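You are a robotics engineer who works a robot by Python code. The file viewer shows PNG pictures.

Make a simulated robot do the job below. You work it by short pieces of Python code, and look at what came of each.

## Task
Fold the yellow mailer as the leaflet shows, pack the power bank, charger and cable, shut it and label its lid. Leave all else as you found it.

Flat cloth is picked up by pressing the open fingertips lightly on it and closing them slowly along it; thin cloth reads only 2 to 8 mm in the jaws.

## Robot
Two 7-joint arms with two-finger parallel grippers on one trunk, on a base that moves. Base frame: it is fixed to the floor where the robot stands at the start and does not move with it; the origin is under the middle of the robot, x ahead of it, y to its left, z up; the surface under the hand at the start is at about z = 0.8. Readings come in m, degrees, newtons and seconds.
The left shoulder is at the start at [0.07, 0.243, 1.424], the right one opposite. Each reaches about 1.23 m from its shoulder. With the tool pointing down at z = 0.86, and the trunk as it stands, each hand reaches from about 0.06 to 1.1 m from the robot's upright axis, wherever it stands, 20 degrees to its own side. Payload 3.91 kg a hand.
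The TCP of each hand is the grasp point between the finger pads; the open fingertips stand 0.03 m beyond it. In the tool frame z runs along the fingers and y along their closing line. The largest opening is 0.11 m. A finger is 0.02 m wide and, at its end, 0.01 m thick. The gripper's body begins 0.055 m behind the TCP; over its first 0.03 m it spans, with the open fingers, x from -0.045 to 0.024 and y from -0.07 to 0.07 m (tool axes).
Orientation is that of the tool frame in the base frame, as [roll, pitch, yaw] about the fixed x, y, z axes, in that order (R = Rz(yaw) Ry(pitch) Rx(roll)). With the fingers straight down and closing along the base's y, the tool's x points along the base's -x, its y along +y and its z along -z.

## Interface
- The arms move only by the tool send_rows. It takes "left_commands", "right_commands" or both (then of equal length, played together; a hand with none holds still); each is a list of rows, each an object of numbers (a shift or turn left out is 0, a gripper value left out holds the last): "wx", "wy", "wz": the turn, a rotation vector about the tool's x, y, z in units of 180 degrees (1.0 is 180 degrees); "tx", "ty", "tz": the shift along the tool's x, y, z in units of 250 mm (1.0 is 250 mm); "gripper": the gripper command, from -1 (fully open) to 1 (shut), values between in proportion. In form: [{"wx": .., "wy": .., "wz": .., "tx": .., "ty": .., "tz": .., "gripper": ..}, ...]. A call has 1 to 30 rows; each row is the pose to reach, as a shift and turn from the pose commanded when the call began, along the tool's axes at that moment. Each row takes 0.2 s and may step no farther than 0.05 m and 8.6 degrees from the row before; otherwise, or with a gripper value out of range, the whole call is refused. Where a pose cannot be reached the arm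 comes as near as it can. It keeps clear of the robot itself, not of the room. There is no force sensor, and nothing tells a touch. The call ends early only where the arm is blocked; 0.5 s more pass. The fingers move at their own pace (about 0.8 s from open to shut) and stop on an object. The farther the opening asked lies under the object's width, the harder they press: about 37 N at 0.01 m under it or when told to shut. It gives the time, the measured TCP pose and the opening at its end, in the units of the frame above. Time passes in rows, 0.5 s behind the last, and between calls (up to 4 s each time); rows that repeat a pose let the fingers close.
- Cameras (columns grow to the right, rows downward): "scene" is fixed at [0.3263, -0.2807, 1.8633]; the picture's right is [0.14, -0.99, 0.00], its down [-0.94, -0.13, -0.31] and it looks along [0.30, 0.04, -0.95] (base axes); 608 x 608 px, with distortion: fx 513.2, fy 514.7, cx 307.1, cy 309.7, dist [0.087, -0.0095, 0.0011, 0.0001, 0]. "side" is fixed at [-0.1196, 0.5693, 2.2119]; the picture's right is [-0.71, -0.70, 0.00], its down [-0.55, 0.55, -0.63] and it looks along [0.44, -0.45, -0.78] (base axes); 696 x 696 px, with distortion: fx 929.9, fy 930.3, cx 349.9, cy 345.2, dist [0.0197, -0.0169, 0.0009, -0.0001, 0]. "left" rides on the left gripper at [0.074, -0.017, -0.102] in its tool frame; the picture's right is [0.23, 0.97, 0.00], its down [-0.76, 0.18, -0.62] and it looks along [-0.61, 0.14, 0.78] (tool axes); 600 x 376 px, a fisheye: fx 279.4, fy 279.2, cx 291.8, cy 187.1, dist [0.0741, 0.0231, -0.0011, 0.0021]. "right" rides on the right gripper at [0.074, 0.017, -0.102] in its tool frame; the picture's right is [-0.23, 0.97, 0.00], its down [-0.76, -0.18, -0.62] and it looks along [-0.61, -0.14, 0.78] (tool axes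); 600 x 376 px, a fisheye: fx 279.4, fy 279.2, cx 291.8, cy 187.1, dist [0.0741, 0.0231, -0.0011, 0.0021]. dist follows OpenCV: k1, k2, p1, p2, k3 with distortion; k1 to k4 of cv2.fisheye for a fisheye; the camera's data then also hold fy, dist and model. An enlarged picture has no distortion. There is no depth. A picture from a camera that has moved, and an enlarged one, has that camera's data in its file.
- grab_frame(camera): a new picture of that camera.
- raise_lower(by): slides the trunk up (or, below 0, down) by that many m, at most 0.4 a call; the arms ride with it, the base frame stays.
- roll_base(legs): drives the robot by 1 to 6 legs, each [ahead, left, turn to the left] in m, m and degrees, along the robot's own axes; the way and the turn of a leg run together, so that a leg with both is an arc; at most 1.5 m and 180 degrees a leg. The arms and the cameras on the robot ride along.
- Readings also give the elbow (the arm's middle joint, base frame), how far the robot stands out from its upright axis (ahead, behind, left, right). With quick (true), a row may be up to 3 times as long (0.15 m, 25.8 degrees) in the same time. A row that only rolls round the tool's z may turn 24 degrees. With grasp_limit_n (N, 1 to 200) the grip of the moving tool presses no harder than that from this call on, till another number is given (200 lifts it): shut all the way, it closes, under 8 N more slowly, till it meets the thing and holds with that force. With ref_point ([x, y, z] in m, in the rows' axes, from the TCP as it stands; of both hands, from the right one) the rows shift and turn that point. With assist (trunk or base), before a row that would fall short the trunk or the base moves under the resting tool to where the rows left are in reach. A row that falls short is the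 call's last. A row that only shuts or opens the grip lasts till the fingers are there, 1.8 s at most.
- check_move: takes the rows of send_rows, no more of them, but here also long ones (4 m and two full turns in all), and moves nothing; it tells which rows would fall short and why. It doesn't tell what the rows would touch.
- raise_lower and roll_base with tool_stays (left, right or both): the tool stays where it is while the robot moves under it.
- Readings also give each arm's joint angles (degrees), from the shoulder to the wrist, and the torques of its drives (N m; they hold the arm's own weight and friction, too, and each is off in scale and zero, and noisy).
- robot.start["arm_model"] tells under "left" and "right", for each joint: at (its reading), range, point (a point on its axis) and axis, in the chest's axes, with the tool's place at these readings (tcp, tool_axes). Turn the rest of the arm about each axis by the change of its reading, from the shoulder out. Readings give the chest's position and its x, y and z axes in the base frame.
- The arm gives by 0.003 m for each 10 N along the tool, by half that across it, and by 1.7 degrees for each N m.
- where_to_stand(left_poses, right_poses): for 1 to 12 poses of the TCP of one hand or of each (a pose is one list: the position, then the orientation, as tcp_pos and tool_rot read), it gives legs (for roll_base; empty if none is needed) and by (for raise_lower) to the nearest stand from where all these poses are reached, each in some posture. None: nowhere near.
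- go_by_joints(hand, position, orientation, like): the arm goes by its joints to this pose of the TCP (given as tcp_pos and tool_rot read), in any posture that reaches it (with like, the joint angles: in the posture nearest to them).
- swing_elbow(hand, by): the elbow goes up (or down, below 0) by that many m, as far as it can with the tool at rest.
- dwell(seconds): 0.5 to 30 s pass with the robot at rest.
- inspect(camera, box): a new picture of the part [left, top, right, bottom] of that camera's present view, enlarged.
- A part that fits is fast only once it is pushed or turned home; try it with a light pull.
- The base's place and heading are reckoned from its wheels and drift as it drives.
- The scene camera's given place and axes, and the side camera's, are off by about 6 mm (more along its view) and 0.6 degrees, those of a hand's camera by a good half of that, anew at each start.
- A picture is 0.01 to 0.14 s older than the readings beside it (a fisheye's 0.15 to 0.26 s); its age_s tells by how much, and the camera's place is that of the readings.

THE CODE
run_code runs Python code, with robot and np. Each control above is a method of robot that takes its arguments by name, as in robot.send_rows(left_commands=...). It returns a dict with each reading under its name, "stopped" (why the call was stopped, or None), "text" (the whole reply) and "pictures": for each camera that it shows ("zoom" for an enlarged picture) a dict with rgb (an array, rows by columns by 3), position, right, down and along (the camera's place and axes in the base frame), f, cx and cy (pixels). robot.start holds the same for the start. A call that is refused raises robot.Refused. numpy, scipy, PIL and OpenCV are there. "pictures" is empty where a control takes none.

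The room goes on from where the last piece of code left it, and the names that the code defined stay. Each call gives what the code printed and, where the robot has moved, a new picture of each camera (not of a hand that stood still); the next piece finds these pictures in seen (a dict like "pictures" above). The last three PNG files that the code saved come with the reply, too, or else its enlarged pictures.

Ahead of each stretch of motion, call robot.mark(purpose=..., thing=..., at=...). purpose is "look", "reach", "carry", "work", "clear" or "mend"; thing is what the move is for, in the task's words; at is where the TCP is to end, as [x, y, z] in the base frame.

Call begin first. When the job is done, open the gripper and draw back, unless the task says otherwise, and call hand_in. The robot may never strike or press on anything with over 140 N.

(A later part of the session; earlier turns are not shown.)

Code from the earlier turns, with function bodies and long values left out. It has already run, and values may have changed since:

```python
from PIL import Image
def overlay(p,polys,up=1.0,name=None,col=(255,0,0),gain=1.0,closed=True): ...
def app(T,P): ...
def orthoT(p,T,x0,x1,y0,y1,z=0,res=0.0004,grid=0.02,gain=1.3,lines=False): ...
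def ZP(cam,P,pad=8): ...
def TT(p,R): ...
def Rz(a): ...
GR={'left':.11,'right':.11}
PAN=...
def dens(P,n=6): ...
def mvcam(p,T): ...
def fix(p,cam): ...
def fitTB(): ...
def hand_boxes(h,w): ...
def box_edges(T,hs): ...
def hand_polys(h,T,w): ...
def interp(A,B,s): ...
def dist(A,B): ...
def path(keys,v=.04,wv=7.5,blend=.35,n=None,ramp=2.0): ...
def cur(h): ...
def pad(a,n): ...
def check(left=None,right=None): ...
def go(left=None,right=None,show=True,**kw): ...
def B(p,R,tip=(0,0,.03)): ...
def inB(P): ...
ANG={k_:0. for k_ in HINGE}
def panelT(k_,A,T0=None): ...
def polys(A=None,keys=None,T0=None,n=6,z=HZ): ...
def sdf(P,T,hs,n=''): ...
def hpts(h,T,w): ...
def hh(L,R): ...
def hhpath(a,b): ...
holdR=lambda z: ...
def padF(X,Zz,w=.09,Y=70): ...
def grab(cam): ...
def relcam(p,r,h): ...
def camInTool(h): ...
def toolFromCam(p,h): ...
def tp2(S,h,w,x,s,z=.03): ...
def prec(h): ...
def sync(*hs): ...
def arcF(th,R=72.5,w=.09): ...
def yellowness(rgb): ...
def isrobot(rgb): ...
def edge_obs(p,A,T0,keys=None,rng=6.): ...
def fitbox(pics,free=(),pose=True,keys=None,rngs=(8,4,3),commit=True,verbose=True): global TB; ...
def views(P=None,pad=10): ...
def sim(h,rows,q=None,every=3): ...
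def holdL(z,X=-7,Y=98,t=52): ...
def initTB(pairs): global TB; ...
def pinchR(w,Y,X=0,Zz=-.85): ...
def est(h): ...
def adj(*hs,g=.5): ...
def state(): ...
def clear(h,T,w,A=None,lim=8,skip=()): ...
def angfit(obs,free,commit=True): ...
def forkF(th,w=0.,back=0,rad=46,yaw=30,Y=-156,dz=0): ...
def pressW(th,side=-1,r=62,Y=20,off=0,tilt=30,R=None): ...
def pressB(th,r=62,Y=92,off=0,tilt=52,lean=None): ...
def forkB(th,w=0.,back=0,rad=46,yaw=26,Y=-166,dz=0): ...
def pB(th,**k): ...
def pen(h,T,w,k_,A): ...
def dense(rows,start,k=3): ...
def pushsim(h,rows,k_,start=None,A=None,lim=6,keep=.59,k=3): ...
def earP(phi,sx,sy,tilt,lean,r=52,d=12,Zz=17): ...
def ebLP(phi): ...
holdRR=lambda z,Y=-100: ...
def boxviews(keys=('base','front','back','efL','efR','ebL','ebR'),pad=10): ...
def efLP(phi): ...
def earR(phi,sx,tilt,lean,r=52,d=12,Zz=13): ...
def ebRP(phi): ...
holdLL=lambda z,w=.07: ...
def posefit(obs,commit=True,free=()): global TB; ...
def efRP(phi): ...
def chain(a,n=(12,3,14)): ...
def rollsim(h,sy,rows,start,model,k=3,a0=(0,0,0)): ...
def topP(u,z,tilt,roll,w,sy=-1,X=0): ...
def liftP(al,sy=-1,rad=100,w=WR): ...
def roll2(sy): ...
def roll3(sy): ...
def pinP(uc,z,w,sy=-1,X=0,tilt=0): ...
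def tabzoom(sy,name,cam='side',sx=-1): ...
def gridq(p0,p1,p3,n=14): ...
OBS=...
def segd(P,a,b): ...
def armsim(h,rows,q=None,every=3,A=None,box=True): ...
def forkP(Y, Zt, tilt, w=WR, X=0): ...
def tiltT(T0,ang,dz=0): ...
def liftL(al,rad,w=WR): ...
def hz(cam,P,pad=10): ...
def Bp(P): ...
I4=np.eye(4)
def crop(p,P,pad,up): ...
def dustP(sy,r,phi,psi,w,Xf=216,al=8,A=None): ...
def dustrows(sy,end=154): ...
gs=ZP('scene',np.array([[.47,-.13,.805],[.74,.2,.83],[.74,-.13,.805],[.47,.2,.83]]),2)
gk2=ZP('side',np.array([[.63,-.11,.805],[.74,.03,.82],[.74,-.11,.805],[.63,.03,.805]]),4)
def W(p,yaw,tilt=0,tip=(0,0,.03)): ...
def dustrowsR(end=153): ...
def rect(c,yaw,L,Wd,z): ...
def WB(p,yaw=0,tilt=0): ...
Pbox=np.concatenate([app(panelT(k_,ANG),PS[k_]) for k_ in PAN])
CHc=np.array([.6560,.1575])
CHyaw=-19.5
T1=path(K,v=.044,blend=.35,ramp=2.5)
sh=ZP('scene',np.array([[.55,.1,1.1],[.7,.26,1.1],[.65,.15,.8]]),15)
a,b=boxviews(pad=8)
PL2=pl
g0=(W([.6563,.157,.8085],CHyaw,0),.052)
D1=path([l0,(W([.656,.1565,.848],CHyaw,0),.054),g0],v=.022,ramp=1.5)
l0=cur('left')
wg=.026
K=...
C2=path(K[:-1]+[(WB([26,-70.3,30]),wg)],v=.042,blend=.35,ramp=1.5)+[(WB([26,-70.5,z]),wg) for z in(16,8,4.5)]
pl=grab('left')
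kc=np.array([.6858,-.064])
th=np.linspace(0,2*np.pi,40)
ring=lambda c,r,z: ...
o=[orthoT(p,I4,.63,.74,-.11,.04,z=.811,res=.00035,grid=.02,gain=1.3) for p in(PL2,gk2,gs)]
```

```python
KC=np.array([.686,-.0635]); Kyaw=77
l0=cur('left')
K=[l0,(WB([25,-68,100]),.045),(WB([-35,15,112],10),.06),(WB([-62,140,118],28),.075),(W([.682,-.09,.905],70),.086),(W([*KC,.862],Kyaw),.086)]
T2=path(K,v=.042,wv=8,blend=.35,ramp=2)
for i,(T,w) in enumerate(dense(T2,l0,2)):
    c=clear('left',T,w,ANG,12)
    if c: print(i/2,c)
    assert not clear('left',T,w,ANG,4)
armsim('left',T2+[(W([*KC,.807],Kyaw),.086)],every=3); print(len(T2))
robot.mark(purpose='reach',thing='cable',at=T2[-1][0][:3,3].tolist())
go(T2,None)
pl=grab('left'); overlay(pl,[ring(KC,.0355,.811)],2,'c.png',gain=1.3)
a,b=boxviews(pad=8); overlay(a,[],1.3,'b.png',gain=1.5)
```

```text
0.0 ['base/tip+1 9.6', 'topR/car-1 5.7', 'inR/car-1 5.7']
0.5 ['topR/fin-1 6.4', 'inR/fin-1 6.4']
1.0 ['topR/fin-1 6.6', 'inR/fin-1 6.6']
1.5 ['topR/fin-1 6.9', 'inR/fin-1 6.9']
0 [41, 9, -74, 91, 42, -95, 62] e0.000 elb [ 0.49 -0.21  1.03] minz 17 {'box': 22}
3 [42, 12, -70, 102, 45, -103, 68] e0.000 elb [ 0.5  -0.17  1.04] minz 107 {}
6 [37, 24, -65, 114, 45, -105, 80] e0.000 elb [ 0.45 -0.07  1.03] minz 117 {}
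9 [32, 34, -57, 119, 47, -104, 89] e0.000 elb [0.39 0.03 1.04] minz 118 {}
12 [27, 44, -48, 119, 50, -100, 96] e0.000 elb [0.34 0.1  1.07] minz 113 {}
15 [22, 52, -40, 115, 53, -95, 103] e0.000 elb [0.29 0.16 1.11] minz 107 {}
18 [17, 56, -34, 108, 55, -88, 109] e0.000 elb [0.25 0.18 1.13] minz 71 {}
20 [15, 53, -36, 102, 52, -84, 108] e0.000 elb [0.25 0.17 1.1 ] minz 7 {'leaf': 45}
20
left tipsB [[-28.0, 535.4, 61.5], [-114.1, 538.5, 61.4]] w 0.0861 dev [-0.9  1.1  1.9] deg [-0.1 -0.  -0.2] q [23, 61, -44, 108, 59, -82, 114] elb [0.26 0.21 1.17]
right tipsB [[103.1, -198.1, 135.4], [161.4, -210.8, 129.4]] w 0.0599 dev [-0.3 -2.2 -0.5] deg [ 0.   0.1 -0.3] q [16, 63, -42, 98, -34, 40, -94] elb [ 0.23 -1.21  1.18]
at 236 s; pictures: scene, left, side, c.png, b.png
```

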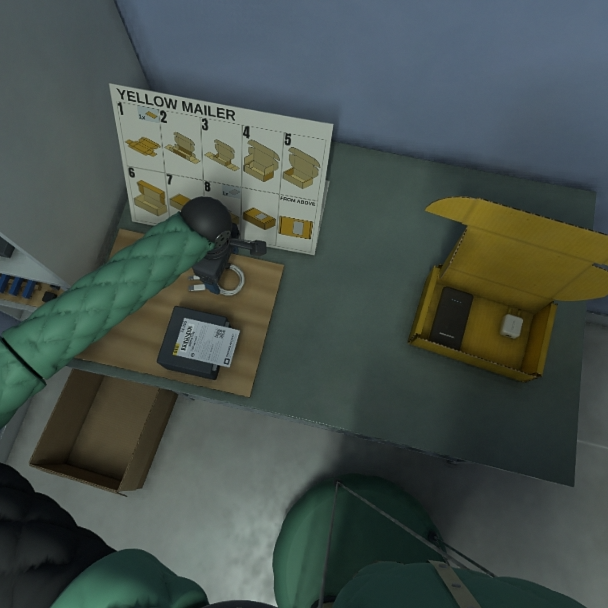

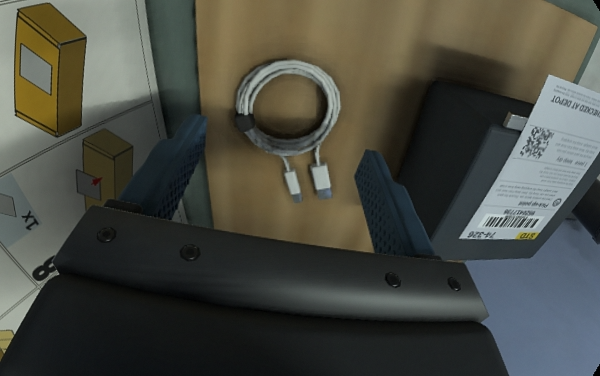

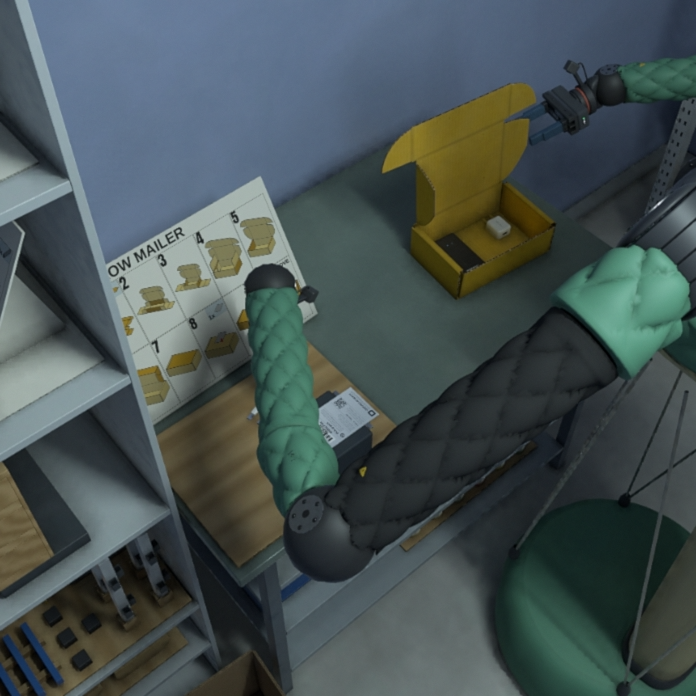

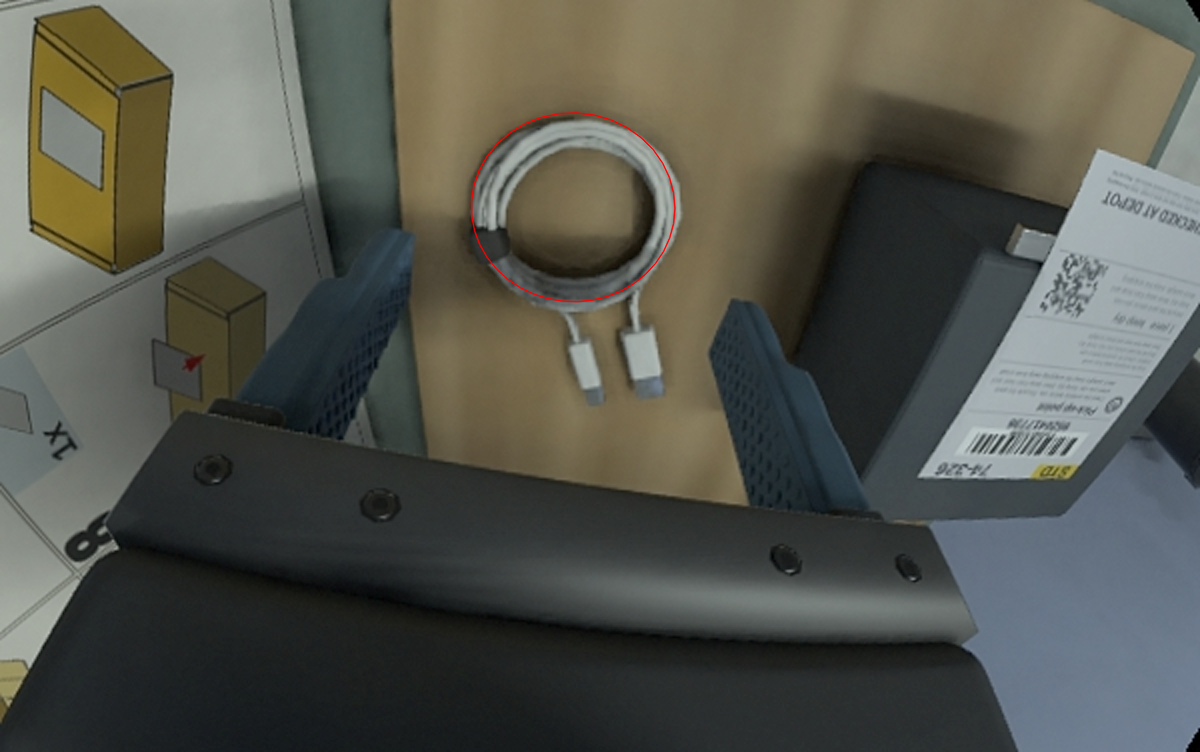

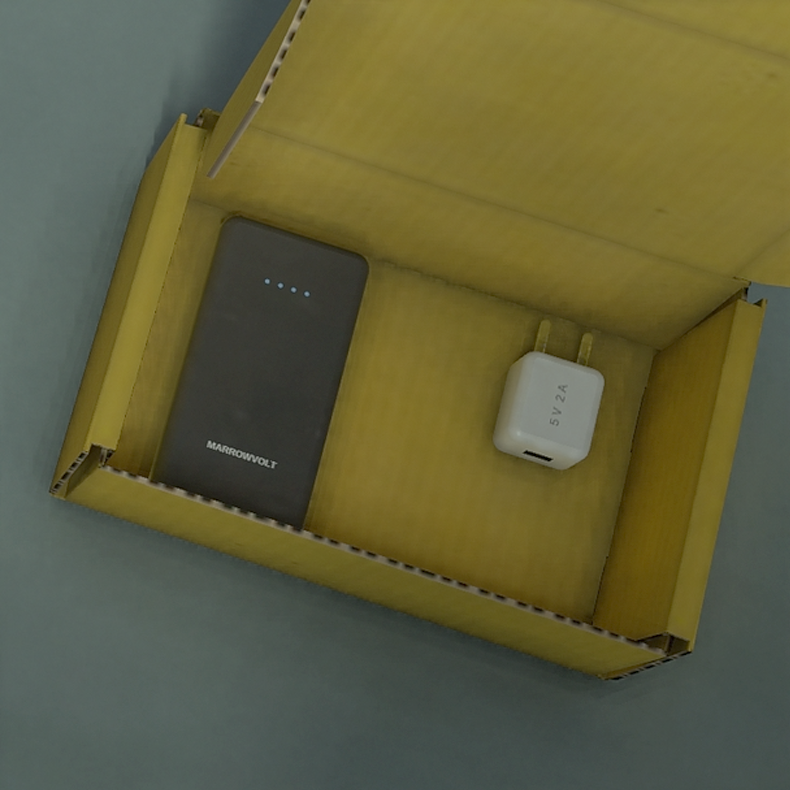

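```python
PL3=pl; LABc=np.array([[.569,-.007,.883],[.56,-.121,.883],[.484,-.114,.883],[.493,0,.883]])
lab2=hz('left',LABc,10); labS=ZP('scene',LABc,6)
adj('left',g=.7)
l0=cur('left'); g0=(W([.6855,-.0625,.8078],Kyaw),.086)
D1=path([l0,g0],v=.02,ramp=1.5)
robot.mark(purpose='reach',thing='cable',at=g0[0][:3,3].tolist())
go(D1+[(g0[0],.062)],None,grasp_limit_n=20)
pl=grab('left'); overlay(pl,[ring(KC,.0355,.811)],2,'c.png',gain=1.3)
overlay(lab2,[],1.5,'a.png',gain=1.3)
```

```text
left tipsB [[-33.7, 534.2, 5.6], [-104.7, 536.2, 5.5]] w 0.071 dev [ 1.6 -1.7  0.3] deg [ 0.1 -0.   0.2] q [21, 58, -46, 104, 55, -79, 113] elb [0.27 0.19 1.15]
right tipsB [[103.2, -198.3, 135.3], [161.4, -211.0, 129.3]] w 0.0599 dev [-0.3 -2.3 -0.6] deg [ 0.   0.1 -0.3] q [16, 63, -42, 98, -34, 40, -94] elb [ 0.23 -1.21  1.18]
at 239 s; pictures: scene, left, side, c.png, a.png
```

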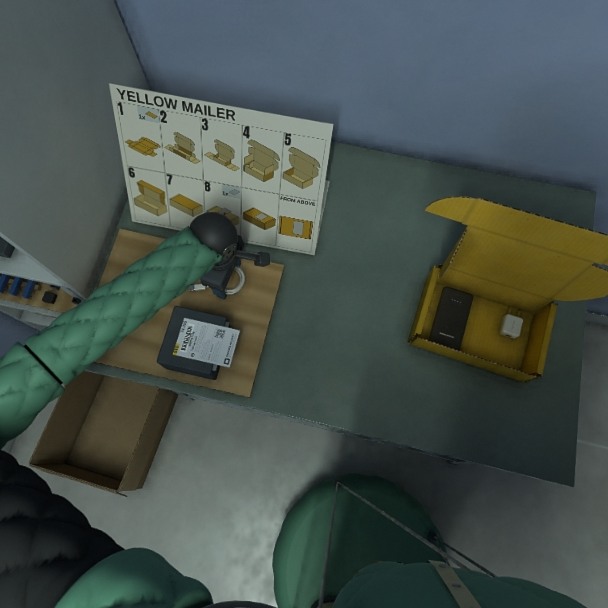

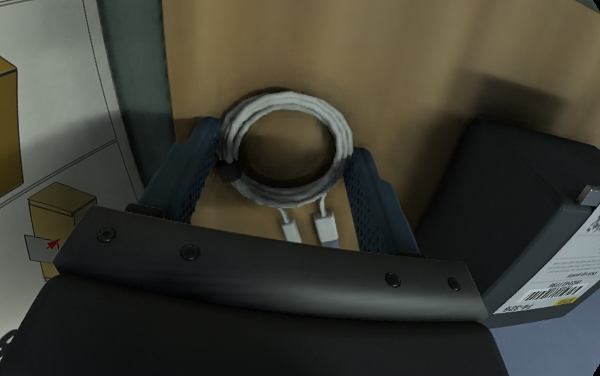

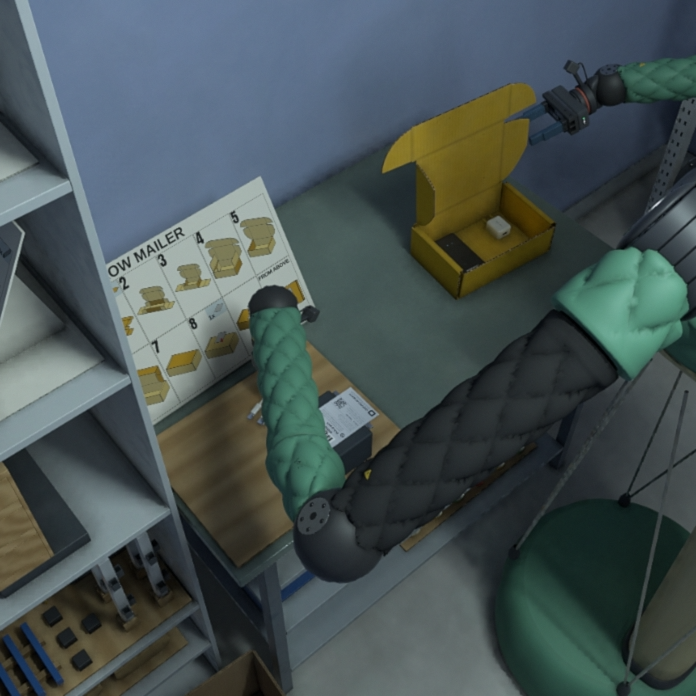

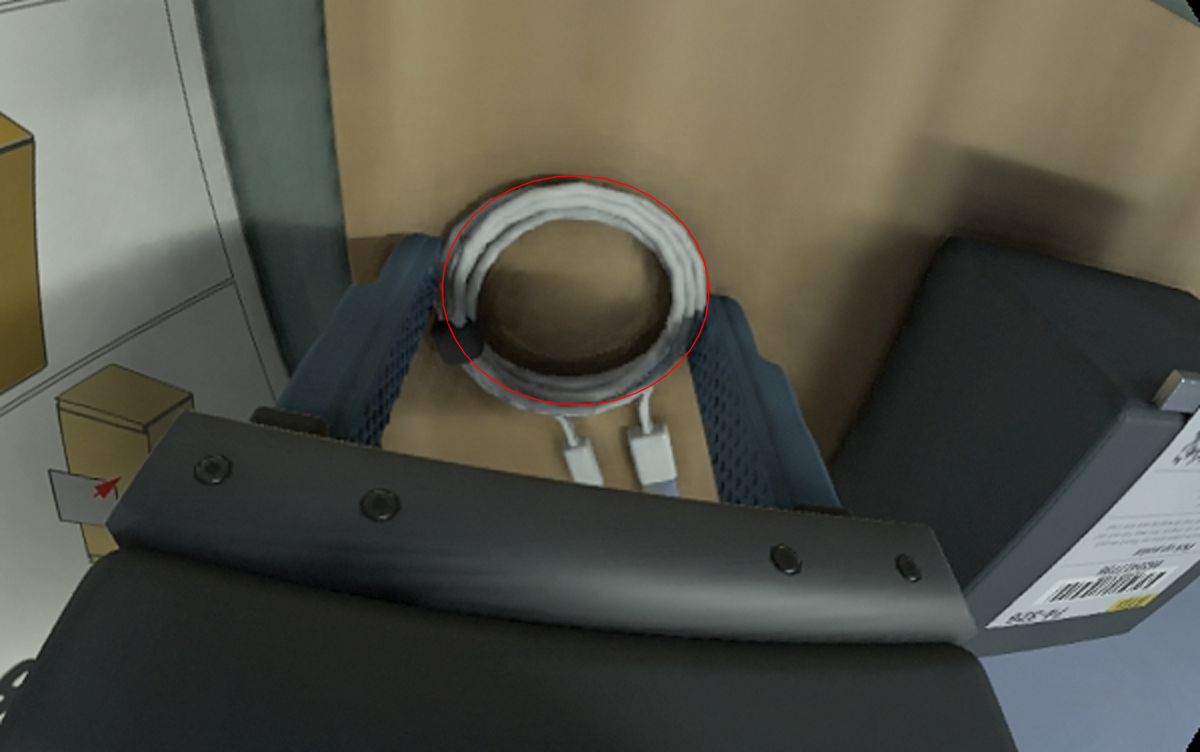

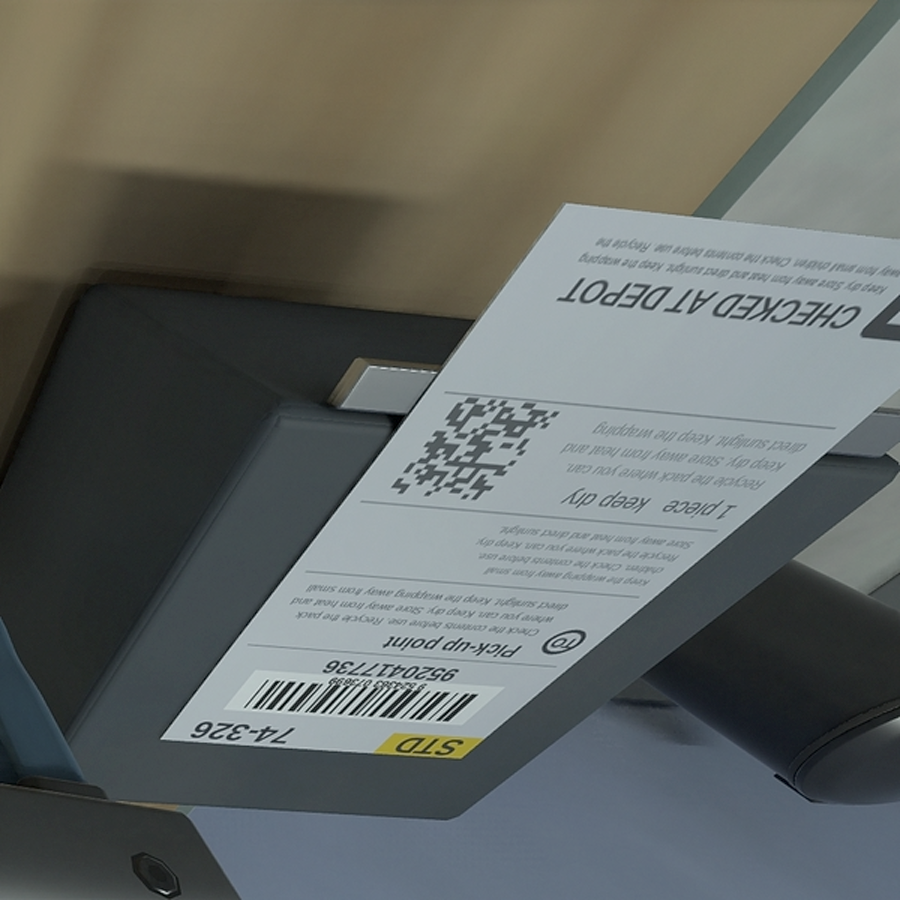

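```python
lab3=hz('left',LABc[:2],10); PL4=pl
l0=cur('left'); wg=.062
KT=np.linalg.inv(l0[0])@TT([.686-.0058,-.0635+.0248,.812],Rz(103)); Kh=np.array([.061,.036,.007])
K=[l0,(W([.682,-.07,.885],72),wg),(WB([-85,170,118],15),wg),(WB([-70,40,110],-6),wg),(WB([-35,-36,96],-17),wg)]
C3=path(K,v=.04,wv=7.5,blend=.35,ramp=2.5)
for i,(T,w) in enumerate(dense(C3,l0,2)):
    d=[sdf(P,T@KT,Kh,'x').min() for P in(Pbox,OBS['disp'],OBS['leaf'])]; c=clear('left',T,.071,ANG,12)
    if min(d)<.025 or c: print(i/2,np.round(inB(app(T,[0,0,.03]))),np.round(np.array(d)*1000),c)
    assert min(d)>.008
armsim('left',[(T,.071) for T,w in C3],every=4)
robot.mark(purpose='carry',thing='cable',at=C3[-1][0][:3,3].tolist())
go(C3,None)
pl=grab('left'); overlay(pl,polys(keys=['front','back','base']),2,'c.png',gain=1.6)
```

```text
13.5 [-77. 102. 114.] [ 16. 317. 228.] []
14.0 [-75.  83. 113.] [ 24. 339. 245.] []
16.5 [-48.  -8. 101.] [ 23. 442. 334.] []
17.0 [-43. -19.  99.] [ 22. 453. 345.] []
17.5 [-38. -29.  97.] [ 20. 463. 356.] []
18.0 [-37. -33.  97.] [ 19. 466. 360.] []
18.5 [-35. -36.  96.] [ 19. 469. 364.] []
0 [22, 58, -46, 103, 56, -80, 112] e0.000 elb [0.27 0.19 1.14] minz 15 {}
4 [27, 57, -49, 114, 56, -88, 103] e0.000 elb [0.3  0.19 1.15] minz 92 {}
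8 [33, 47, -58, 120, 52, -95, 88] e0.000 elb [0.36 0.12 1.1 ] minz 108 {}
12 [39, 33, -68, 120, 49, -101, 74] e0.000 elb [0.44 0.02 1.07] minz 118 {}
16 [45, 18, -77, 109, 49, -100, 58] e0.000 elb [ 0.51 -0.11  1.06] minz 104 {}
18 [46, 15, -78, 105, 49, -99, 54] e0.000 elb [ 0.52 -0.14  1.06] minz 98 {}
left tipsB [[-42.8, -71.2, 94.5], [-22.4, -3.2, 94.6]] w 0.071 dev [ 2.3 -1.3 -1.5] deg [ 0.1 -0.3  0.3] q [46, 16, -78, 107, 48, -100, 55] elb [ 0.52 -0.14  1.06]
right tipsB [[103.0, -198.6, 135.3], [161.2, -211.4, 129.4]] w 0.0599 dev [-0.5 -2.7 -0.6] deg [ 0.   0.1 -0.3] q [16, 64, -42, 99, -34, 39, -94] elb [ 0.23 -1.21  1.18]
at 243 s; pictures: scene, left, side, c.png
```

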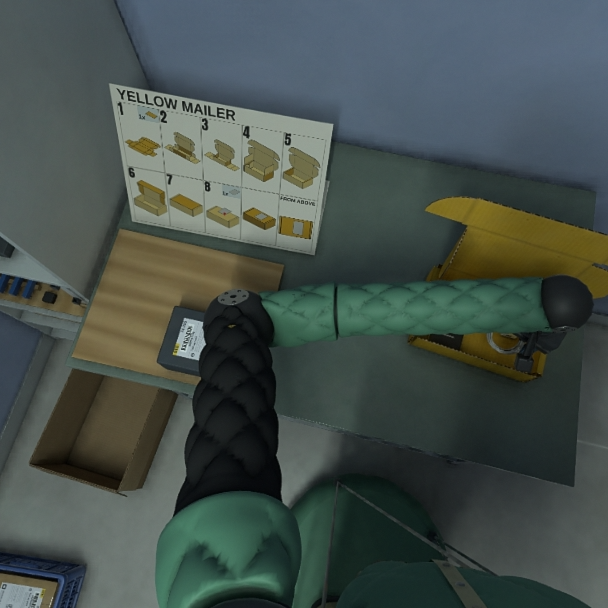

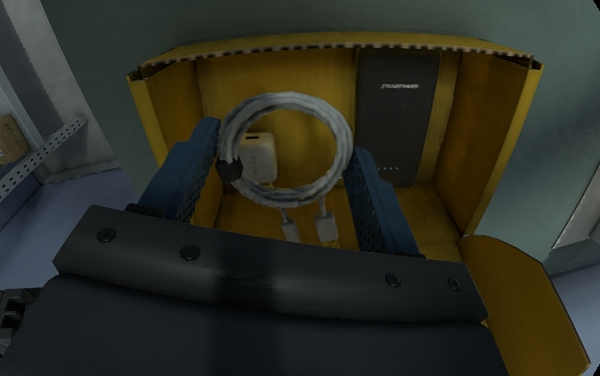

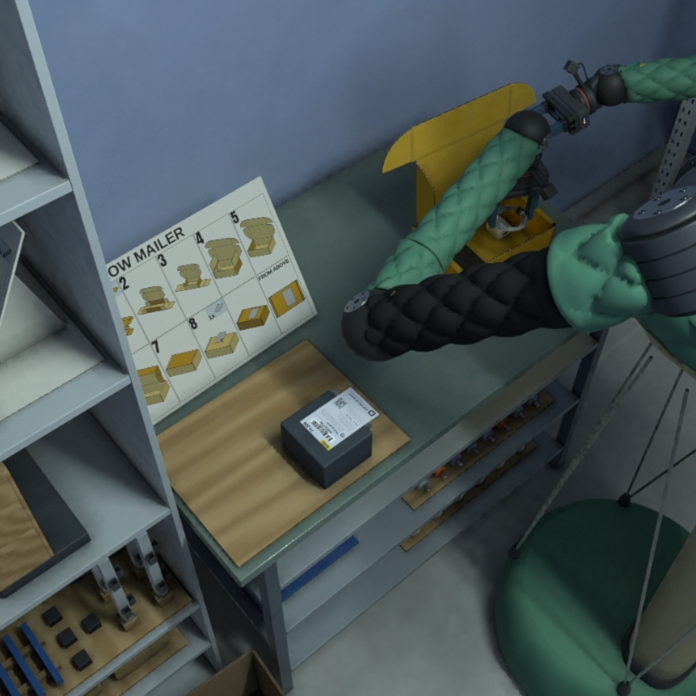

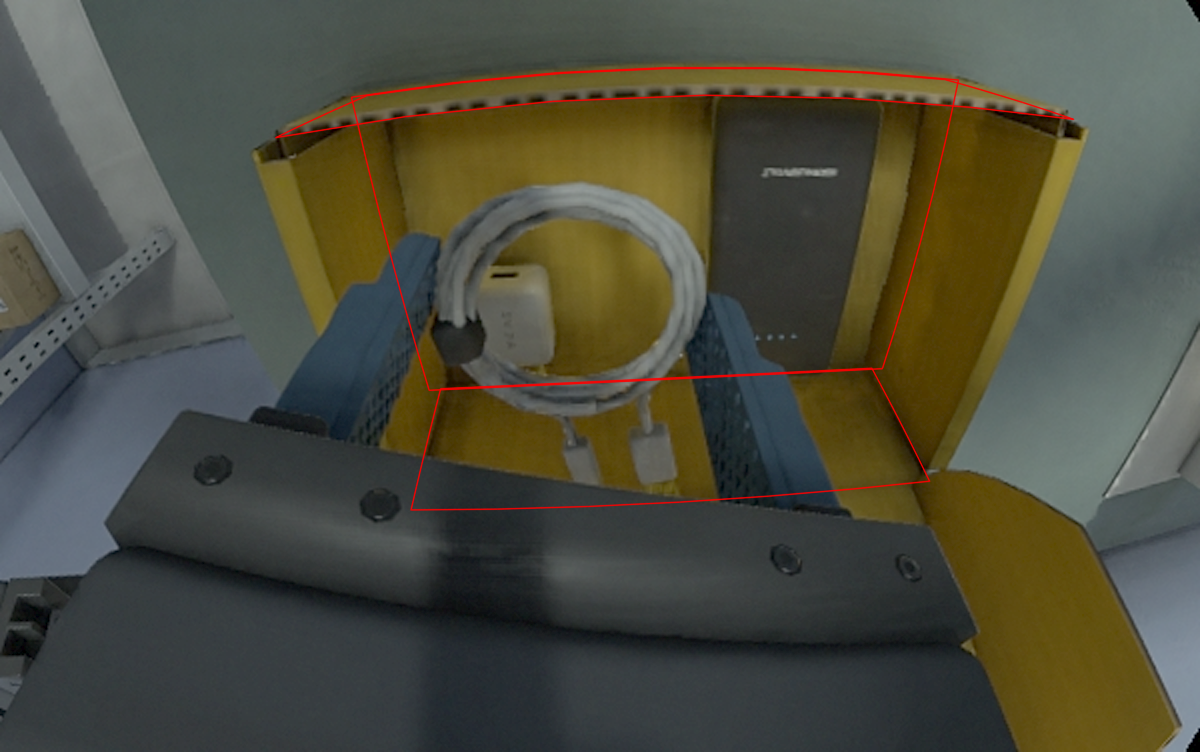

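```python
l0=cur('left'); p2=(WB([-36,-35.5,4],-17),wg)
D2=path([l0,p2],v=.024,ramp=2.5)
robot.mark(purpose='carry',thing='cable into the mailer',at=p2[0][:3,3].tolist())
go(D2+[(p2[0],.080)],None)
H=[(WB([-36,-35.5,z],-17),.080) for z in(-1,-6)]
robot.mark(purpose='work',thing='floor of the yellow mailer, to hold it down',at=H[-1][0][:3,3].tolist())
go(H,None)
a,b=views()
x=fitbox([a,b],free=('back','lid'),keys=['lid','flap','lockL','lockR','dustR','outR','outL'],rngs=(4,3),commit=True)
pl=grab('left'); overlay(pl,polys(keys=['front','back','base']),2,'c.png',gain=1.6)
pr=grab('right'); overlay(pr,polys(keys=['dustR','lid','lockR']),2,'b.png',gain=1.6)
adj('right',g=.6)
RA=[dustP(-1,72,-12,12,.06,al=15)]+dustrowsR()
def handdist(T1,w1,T2,w2):
    best=(9,'')
    for n,Bx,hs in hand_boxes('right',w2):
        P=app(T2@Bx,hs*np.array([[i_,j_,k_] for i_ in(-1,0,1) for j_ in(-1,0,1) for k_ in(-1,0,1)])*(.75 if n=='ball' else 1))
        for m,By,hy in hand_boxes('left',w1): best=min(best,(float(sdf(P,T1@By,hy,m).min()),n+'/'+m))
    return round(best[0]*1000),best[1]
for i,(T,w) in enumerate(RA): print(i,handdist(*cur('left'),T,w),clear('right',T,w,ANG,12,skip=('dustR',)))
for t in range(60,170,15):
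    print(t,clear('left',*cur('left'),dict(ANG,dustR=t),25,skip=[k_ for k_ in PAN if k_!='dustR']))
```

```text
left tipsB [[-45.1, -74.2, 3.3], [-21.8, 2.6, 3.5]] w 0.0803 dev [ 2.5 -0.4 -0.6] deg [ 0.1 -0.1  0.2] q [42, 16, -81, 100, 44, -92, 52] elb [ 0.49 -0.14  1.04]
right tipsB [[104.5, -199.3, 135.7], [162.7, -211.9, 129.8]] w 0.0599 dev [ 1.1 -3.3 -0.2] deg [ 0.1  0.  -0.2] q [16, 63, -42, 99, -34, 39, -94] elb [ 0.23 -1.21  1.18]
left tipsB [[-44.6, -74.6, 0.1], [-21.5, 2.0, 0.2]] w 0.08 dev [ 2.8 -0.8  6.1] deg [ 0.  -0.2  0.2] q [42, 16, -81, 100, 44, -92, 52] elb [ 0.49 -0.14  1.04]
right tipsB [[102.4, -199.5, 135.9], [160.7, -212.1, 130.0]] w 0.0599 dev [-1.  -3.5 -0. ] deg [ 0.1 -0.  -0.2] q [16, 63, -42, 99, -34, 39, -94] elb [ 0.22 -1.21  1.18]
fit [ 651.1  -602.88  -11.05   86.52   -2.8 ] {'back': np.float64(86.5), 'lid': np.float64(-2.8)} n [82, 107] med 0.36
0 (145, 'tip-1/back') []
1 (135, 'tip-1/back') []
2 (124, 'tip-1/back') []
3 (109, 'tip-1/back') []
4 (92, 'tip-1/back') []
5 (73, 'tip-1/back') []
6 (55, 'tip-1/back') []
7 (43, 'tip-1/back') []
8 (40, 'tip-1/back') []
9 (41, 'fin-1/back') []
10 (42, 'fin-1/back') ['lid/fin+1 11.6']
11 (45, 'fin-1/back') ['lid/fin+1 4.3']
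12 (49, 'fin-1/back') ['lid/fin+1 0.4']
60 []
75 []
90 []
105 []
120 []
135 []
150 []
165 []
at 246 s; pictures: scene, left, side, c.png, b.png
```

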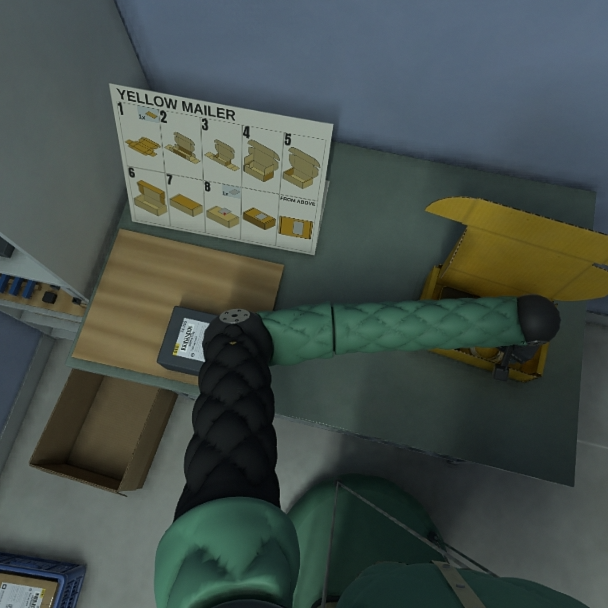

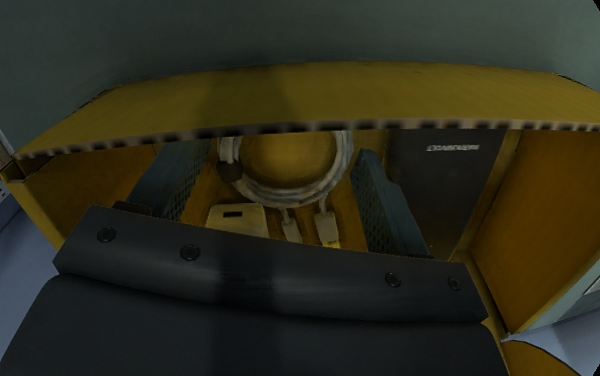

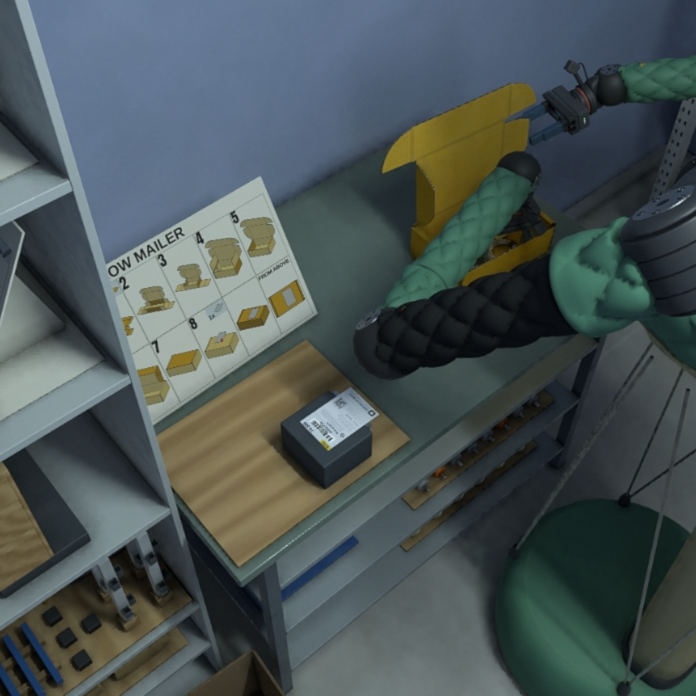

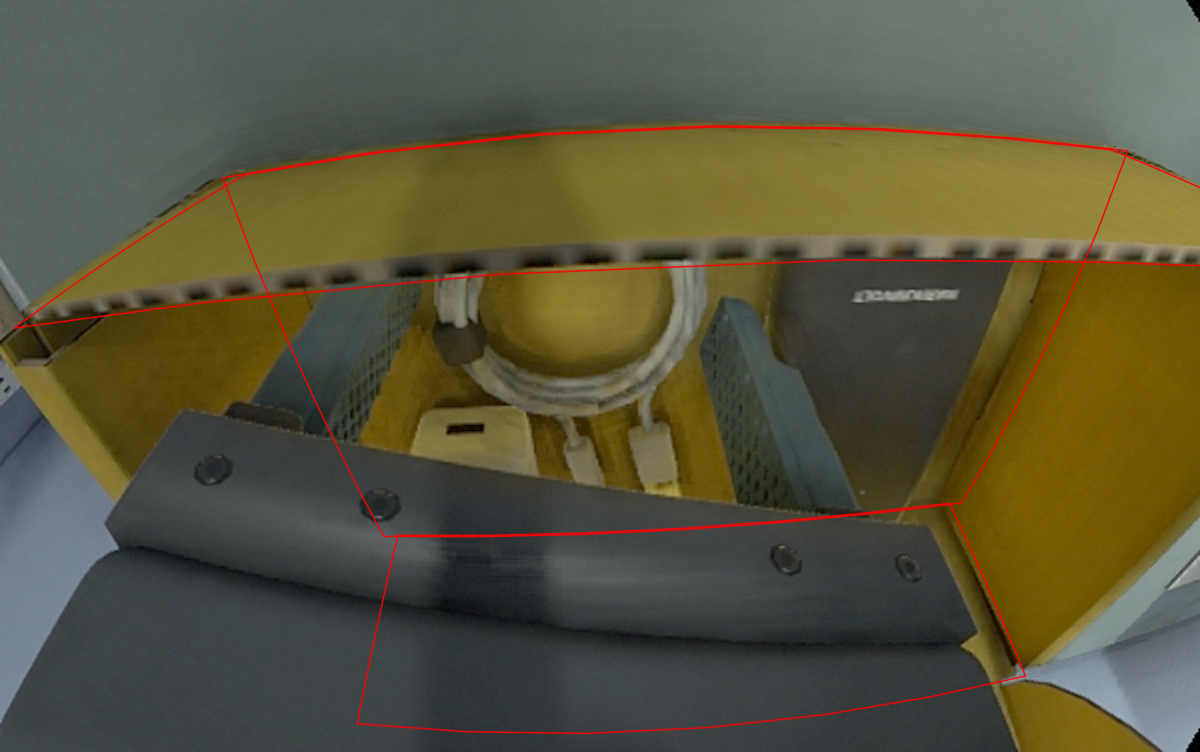

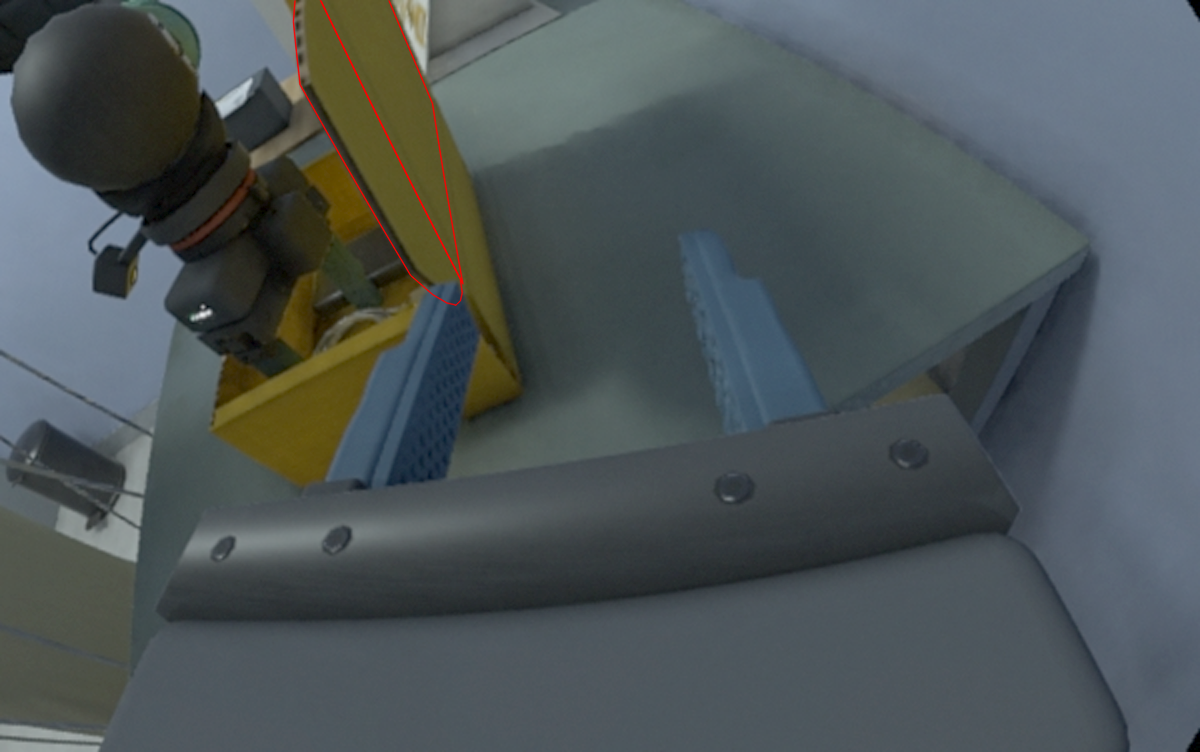

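```python
robot.mark(purpose='work',thing='right dust flap of the mailer lid: fold it in and set its crease',at=RA[-1][0][:3,3].tolist())
go(None,RA[:10],show=False)
pr=grab('right'); overlay(pr,polys(keys=['lid','lockR']),2,'b.png',gain=1.6)
a,b=views()
x=fitbox([a,b],free=('back','lid'),keys=['lid','flap','lockL','lockR','outR','outL'],rngs=(8,4,3),commit=False)
state()
M=est('right'); w=GR['right']; Tl=np.linalg.inv(panelT('lid',dict(ANG,back=x[3],lid=x[4])))
print(np.round(app(Tl,app(M,[[0,s*(w/2+d),.03] for s in(1,-1) for d in(0,.01)]))*1000,1))
```

```text
fit [ 650.73 -601.89  -11.11   89.49   -5.39] {'back': np.float64(89.5), 'lid': np.float64(-5.4)} n [57, 91] med 0.27
left tipsB [[-43.3, -74.2, 0.2], [-20.1, 2.3, 0.1]] w 0.08 dev [ 4.  -0.6  6.1] deg [-0.   0.1  0.2] q [42, 16, -81, 100, 44, -92, 52] elb [ 0.49 -0.14  1.04]
right tipsB [[51.0, -82.6, 141.0], [112.5, -103.6, 134.1]] w 0.0653 dev [-2.5 -1.2 -0.4] deg [0.1 0.1 0.2] q [10, 57, -42, 108, -34, 22, -96] elb [ 0.21 -1.17  1.12]
[[ 215.5 -103.5  -30. ]
 [ 215.4 -106.7  -39.4]
 [ 216.   -82.6   31.6]
 [ 216.1  -79.4   41.1]]
at 248 s; pictures: scene, right, side, b.png
```

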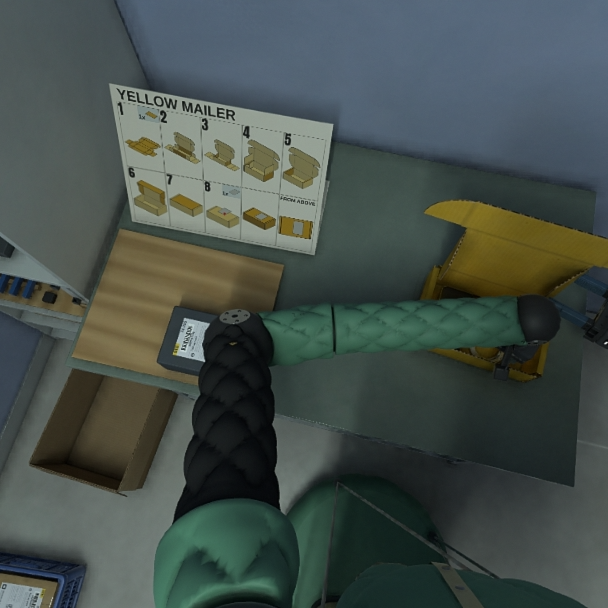

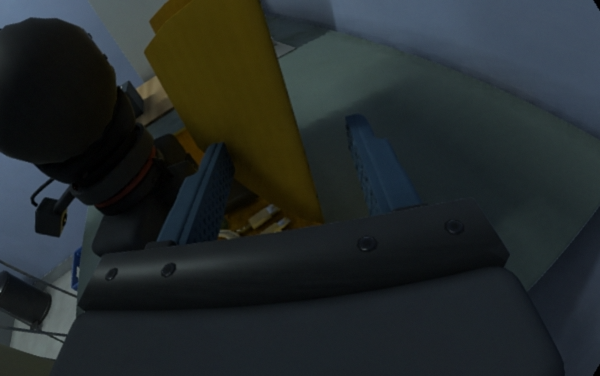

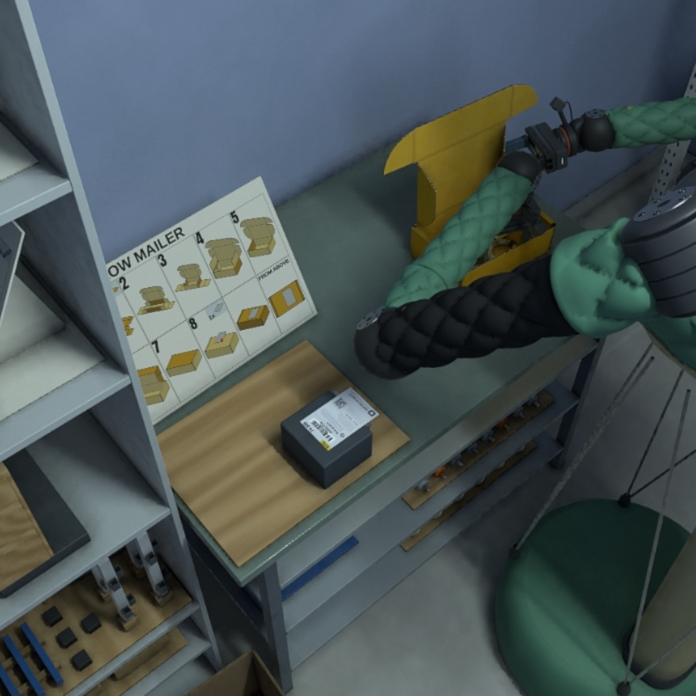

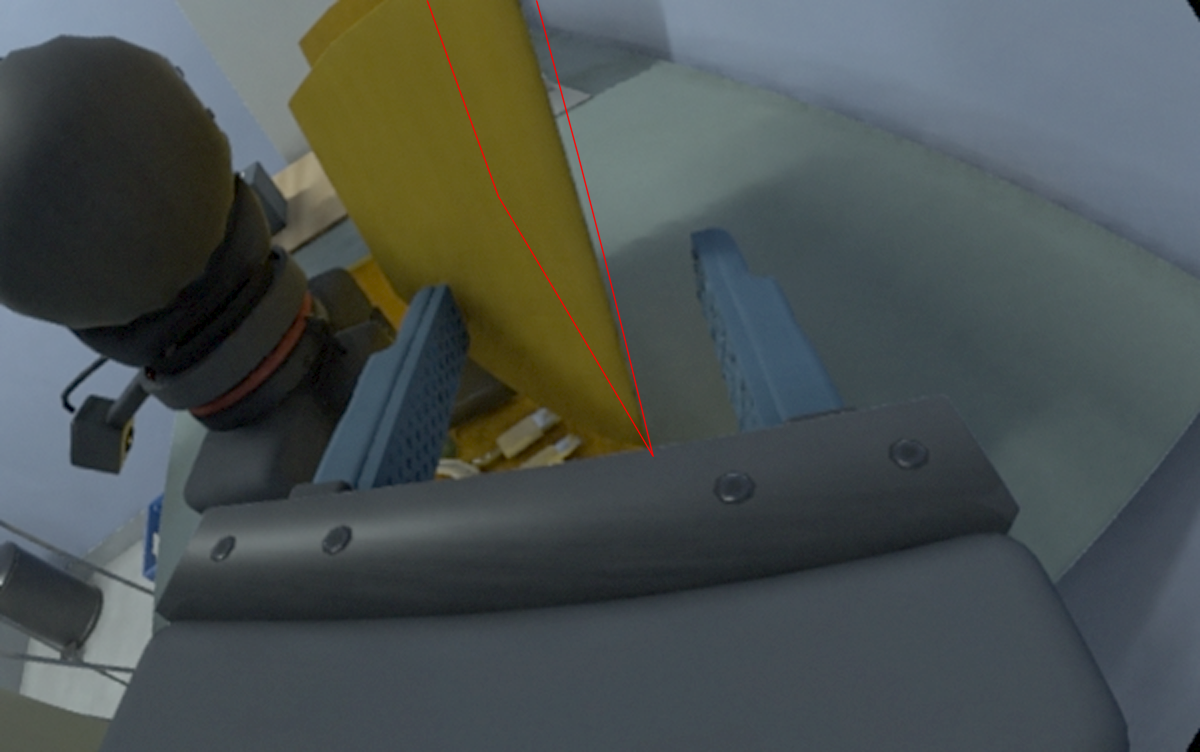

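```python
adj('right',g=.6)
ANG.update(back=87,lid=-2.6)
RS=dustrowsR(155)[9:]
go(None,RS+[RS[-1]]*6)
ANG['dustR']=160
a,b=views()
x=fitbox([a,b],free=('back','lid'),keys=['lid','flap','lockL','lockR','outR','outL'],rngs=(8,4,3),commit=False)
overlay(a,polys(keys=['lid','dustR','flap']),1.3,'a.png',gain=1.4); overlay(b,polys(keys=['lid','dustR','flap']),1.3,'b.png',gain=1.4)
```

```text
left tipsB [[-43.1, -73.6, 0.1], [-20.0, 3.0, 0.0]] w 0.08 dev [4.1 0.1 6. ] deg [-0.   0.   0.3] q [42, 16, -81, 100, 44, -92, 52] elb [ 0.49 -0.14  1.04]
right tipsB [[71.2, -65.6, 138.0], [101.5, -76.6, 135.0]] w 0.0324 dev [ 1.   1.2 -1.2] deg [0.1 0.  0.1] q [9, 53, -40, 108, -34, 21, -98] elb [ 0.21 -1.16  1.09]
fit [ 651.45 -601.22  -10.84   88.28   -3.89] {'back': np.float64(88.3), 'lid': np.float64(-3.9)} n [57, 91] med 0.2
at 251 s; pictures: scene, right, side, a.png, b.png
```

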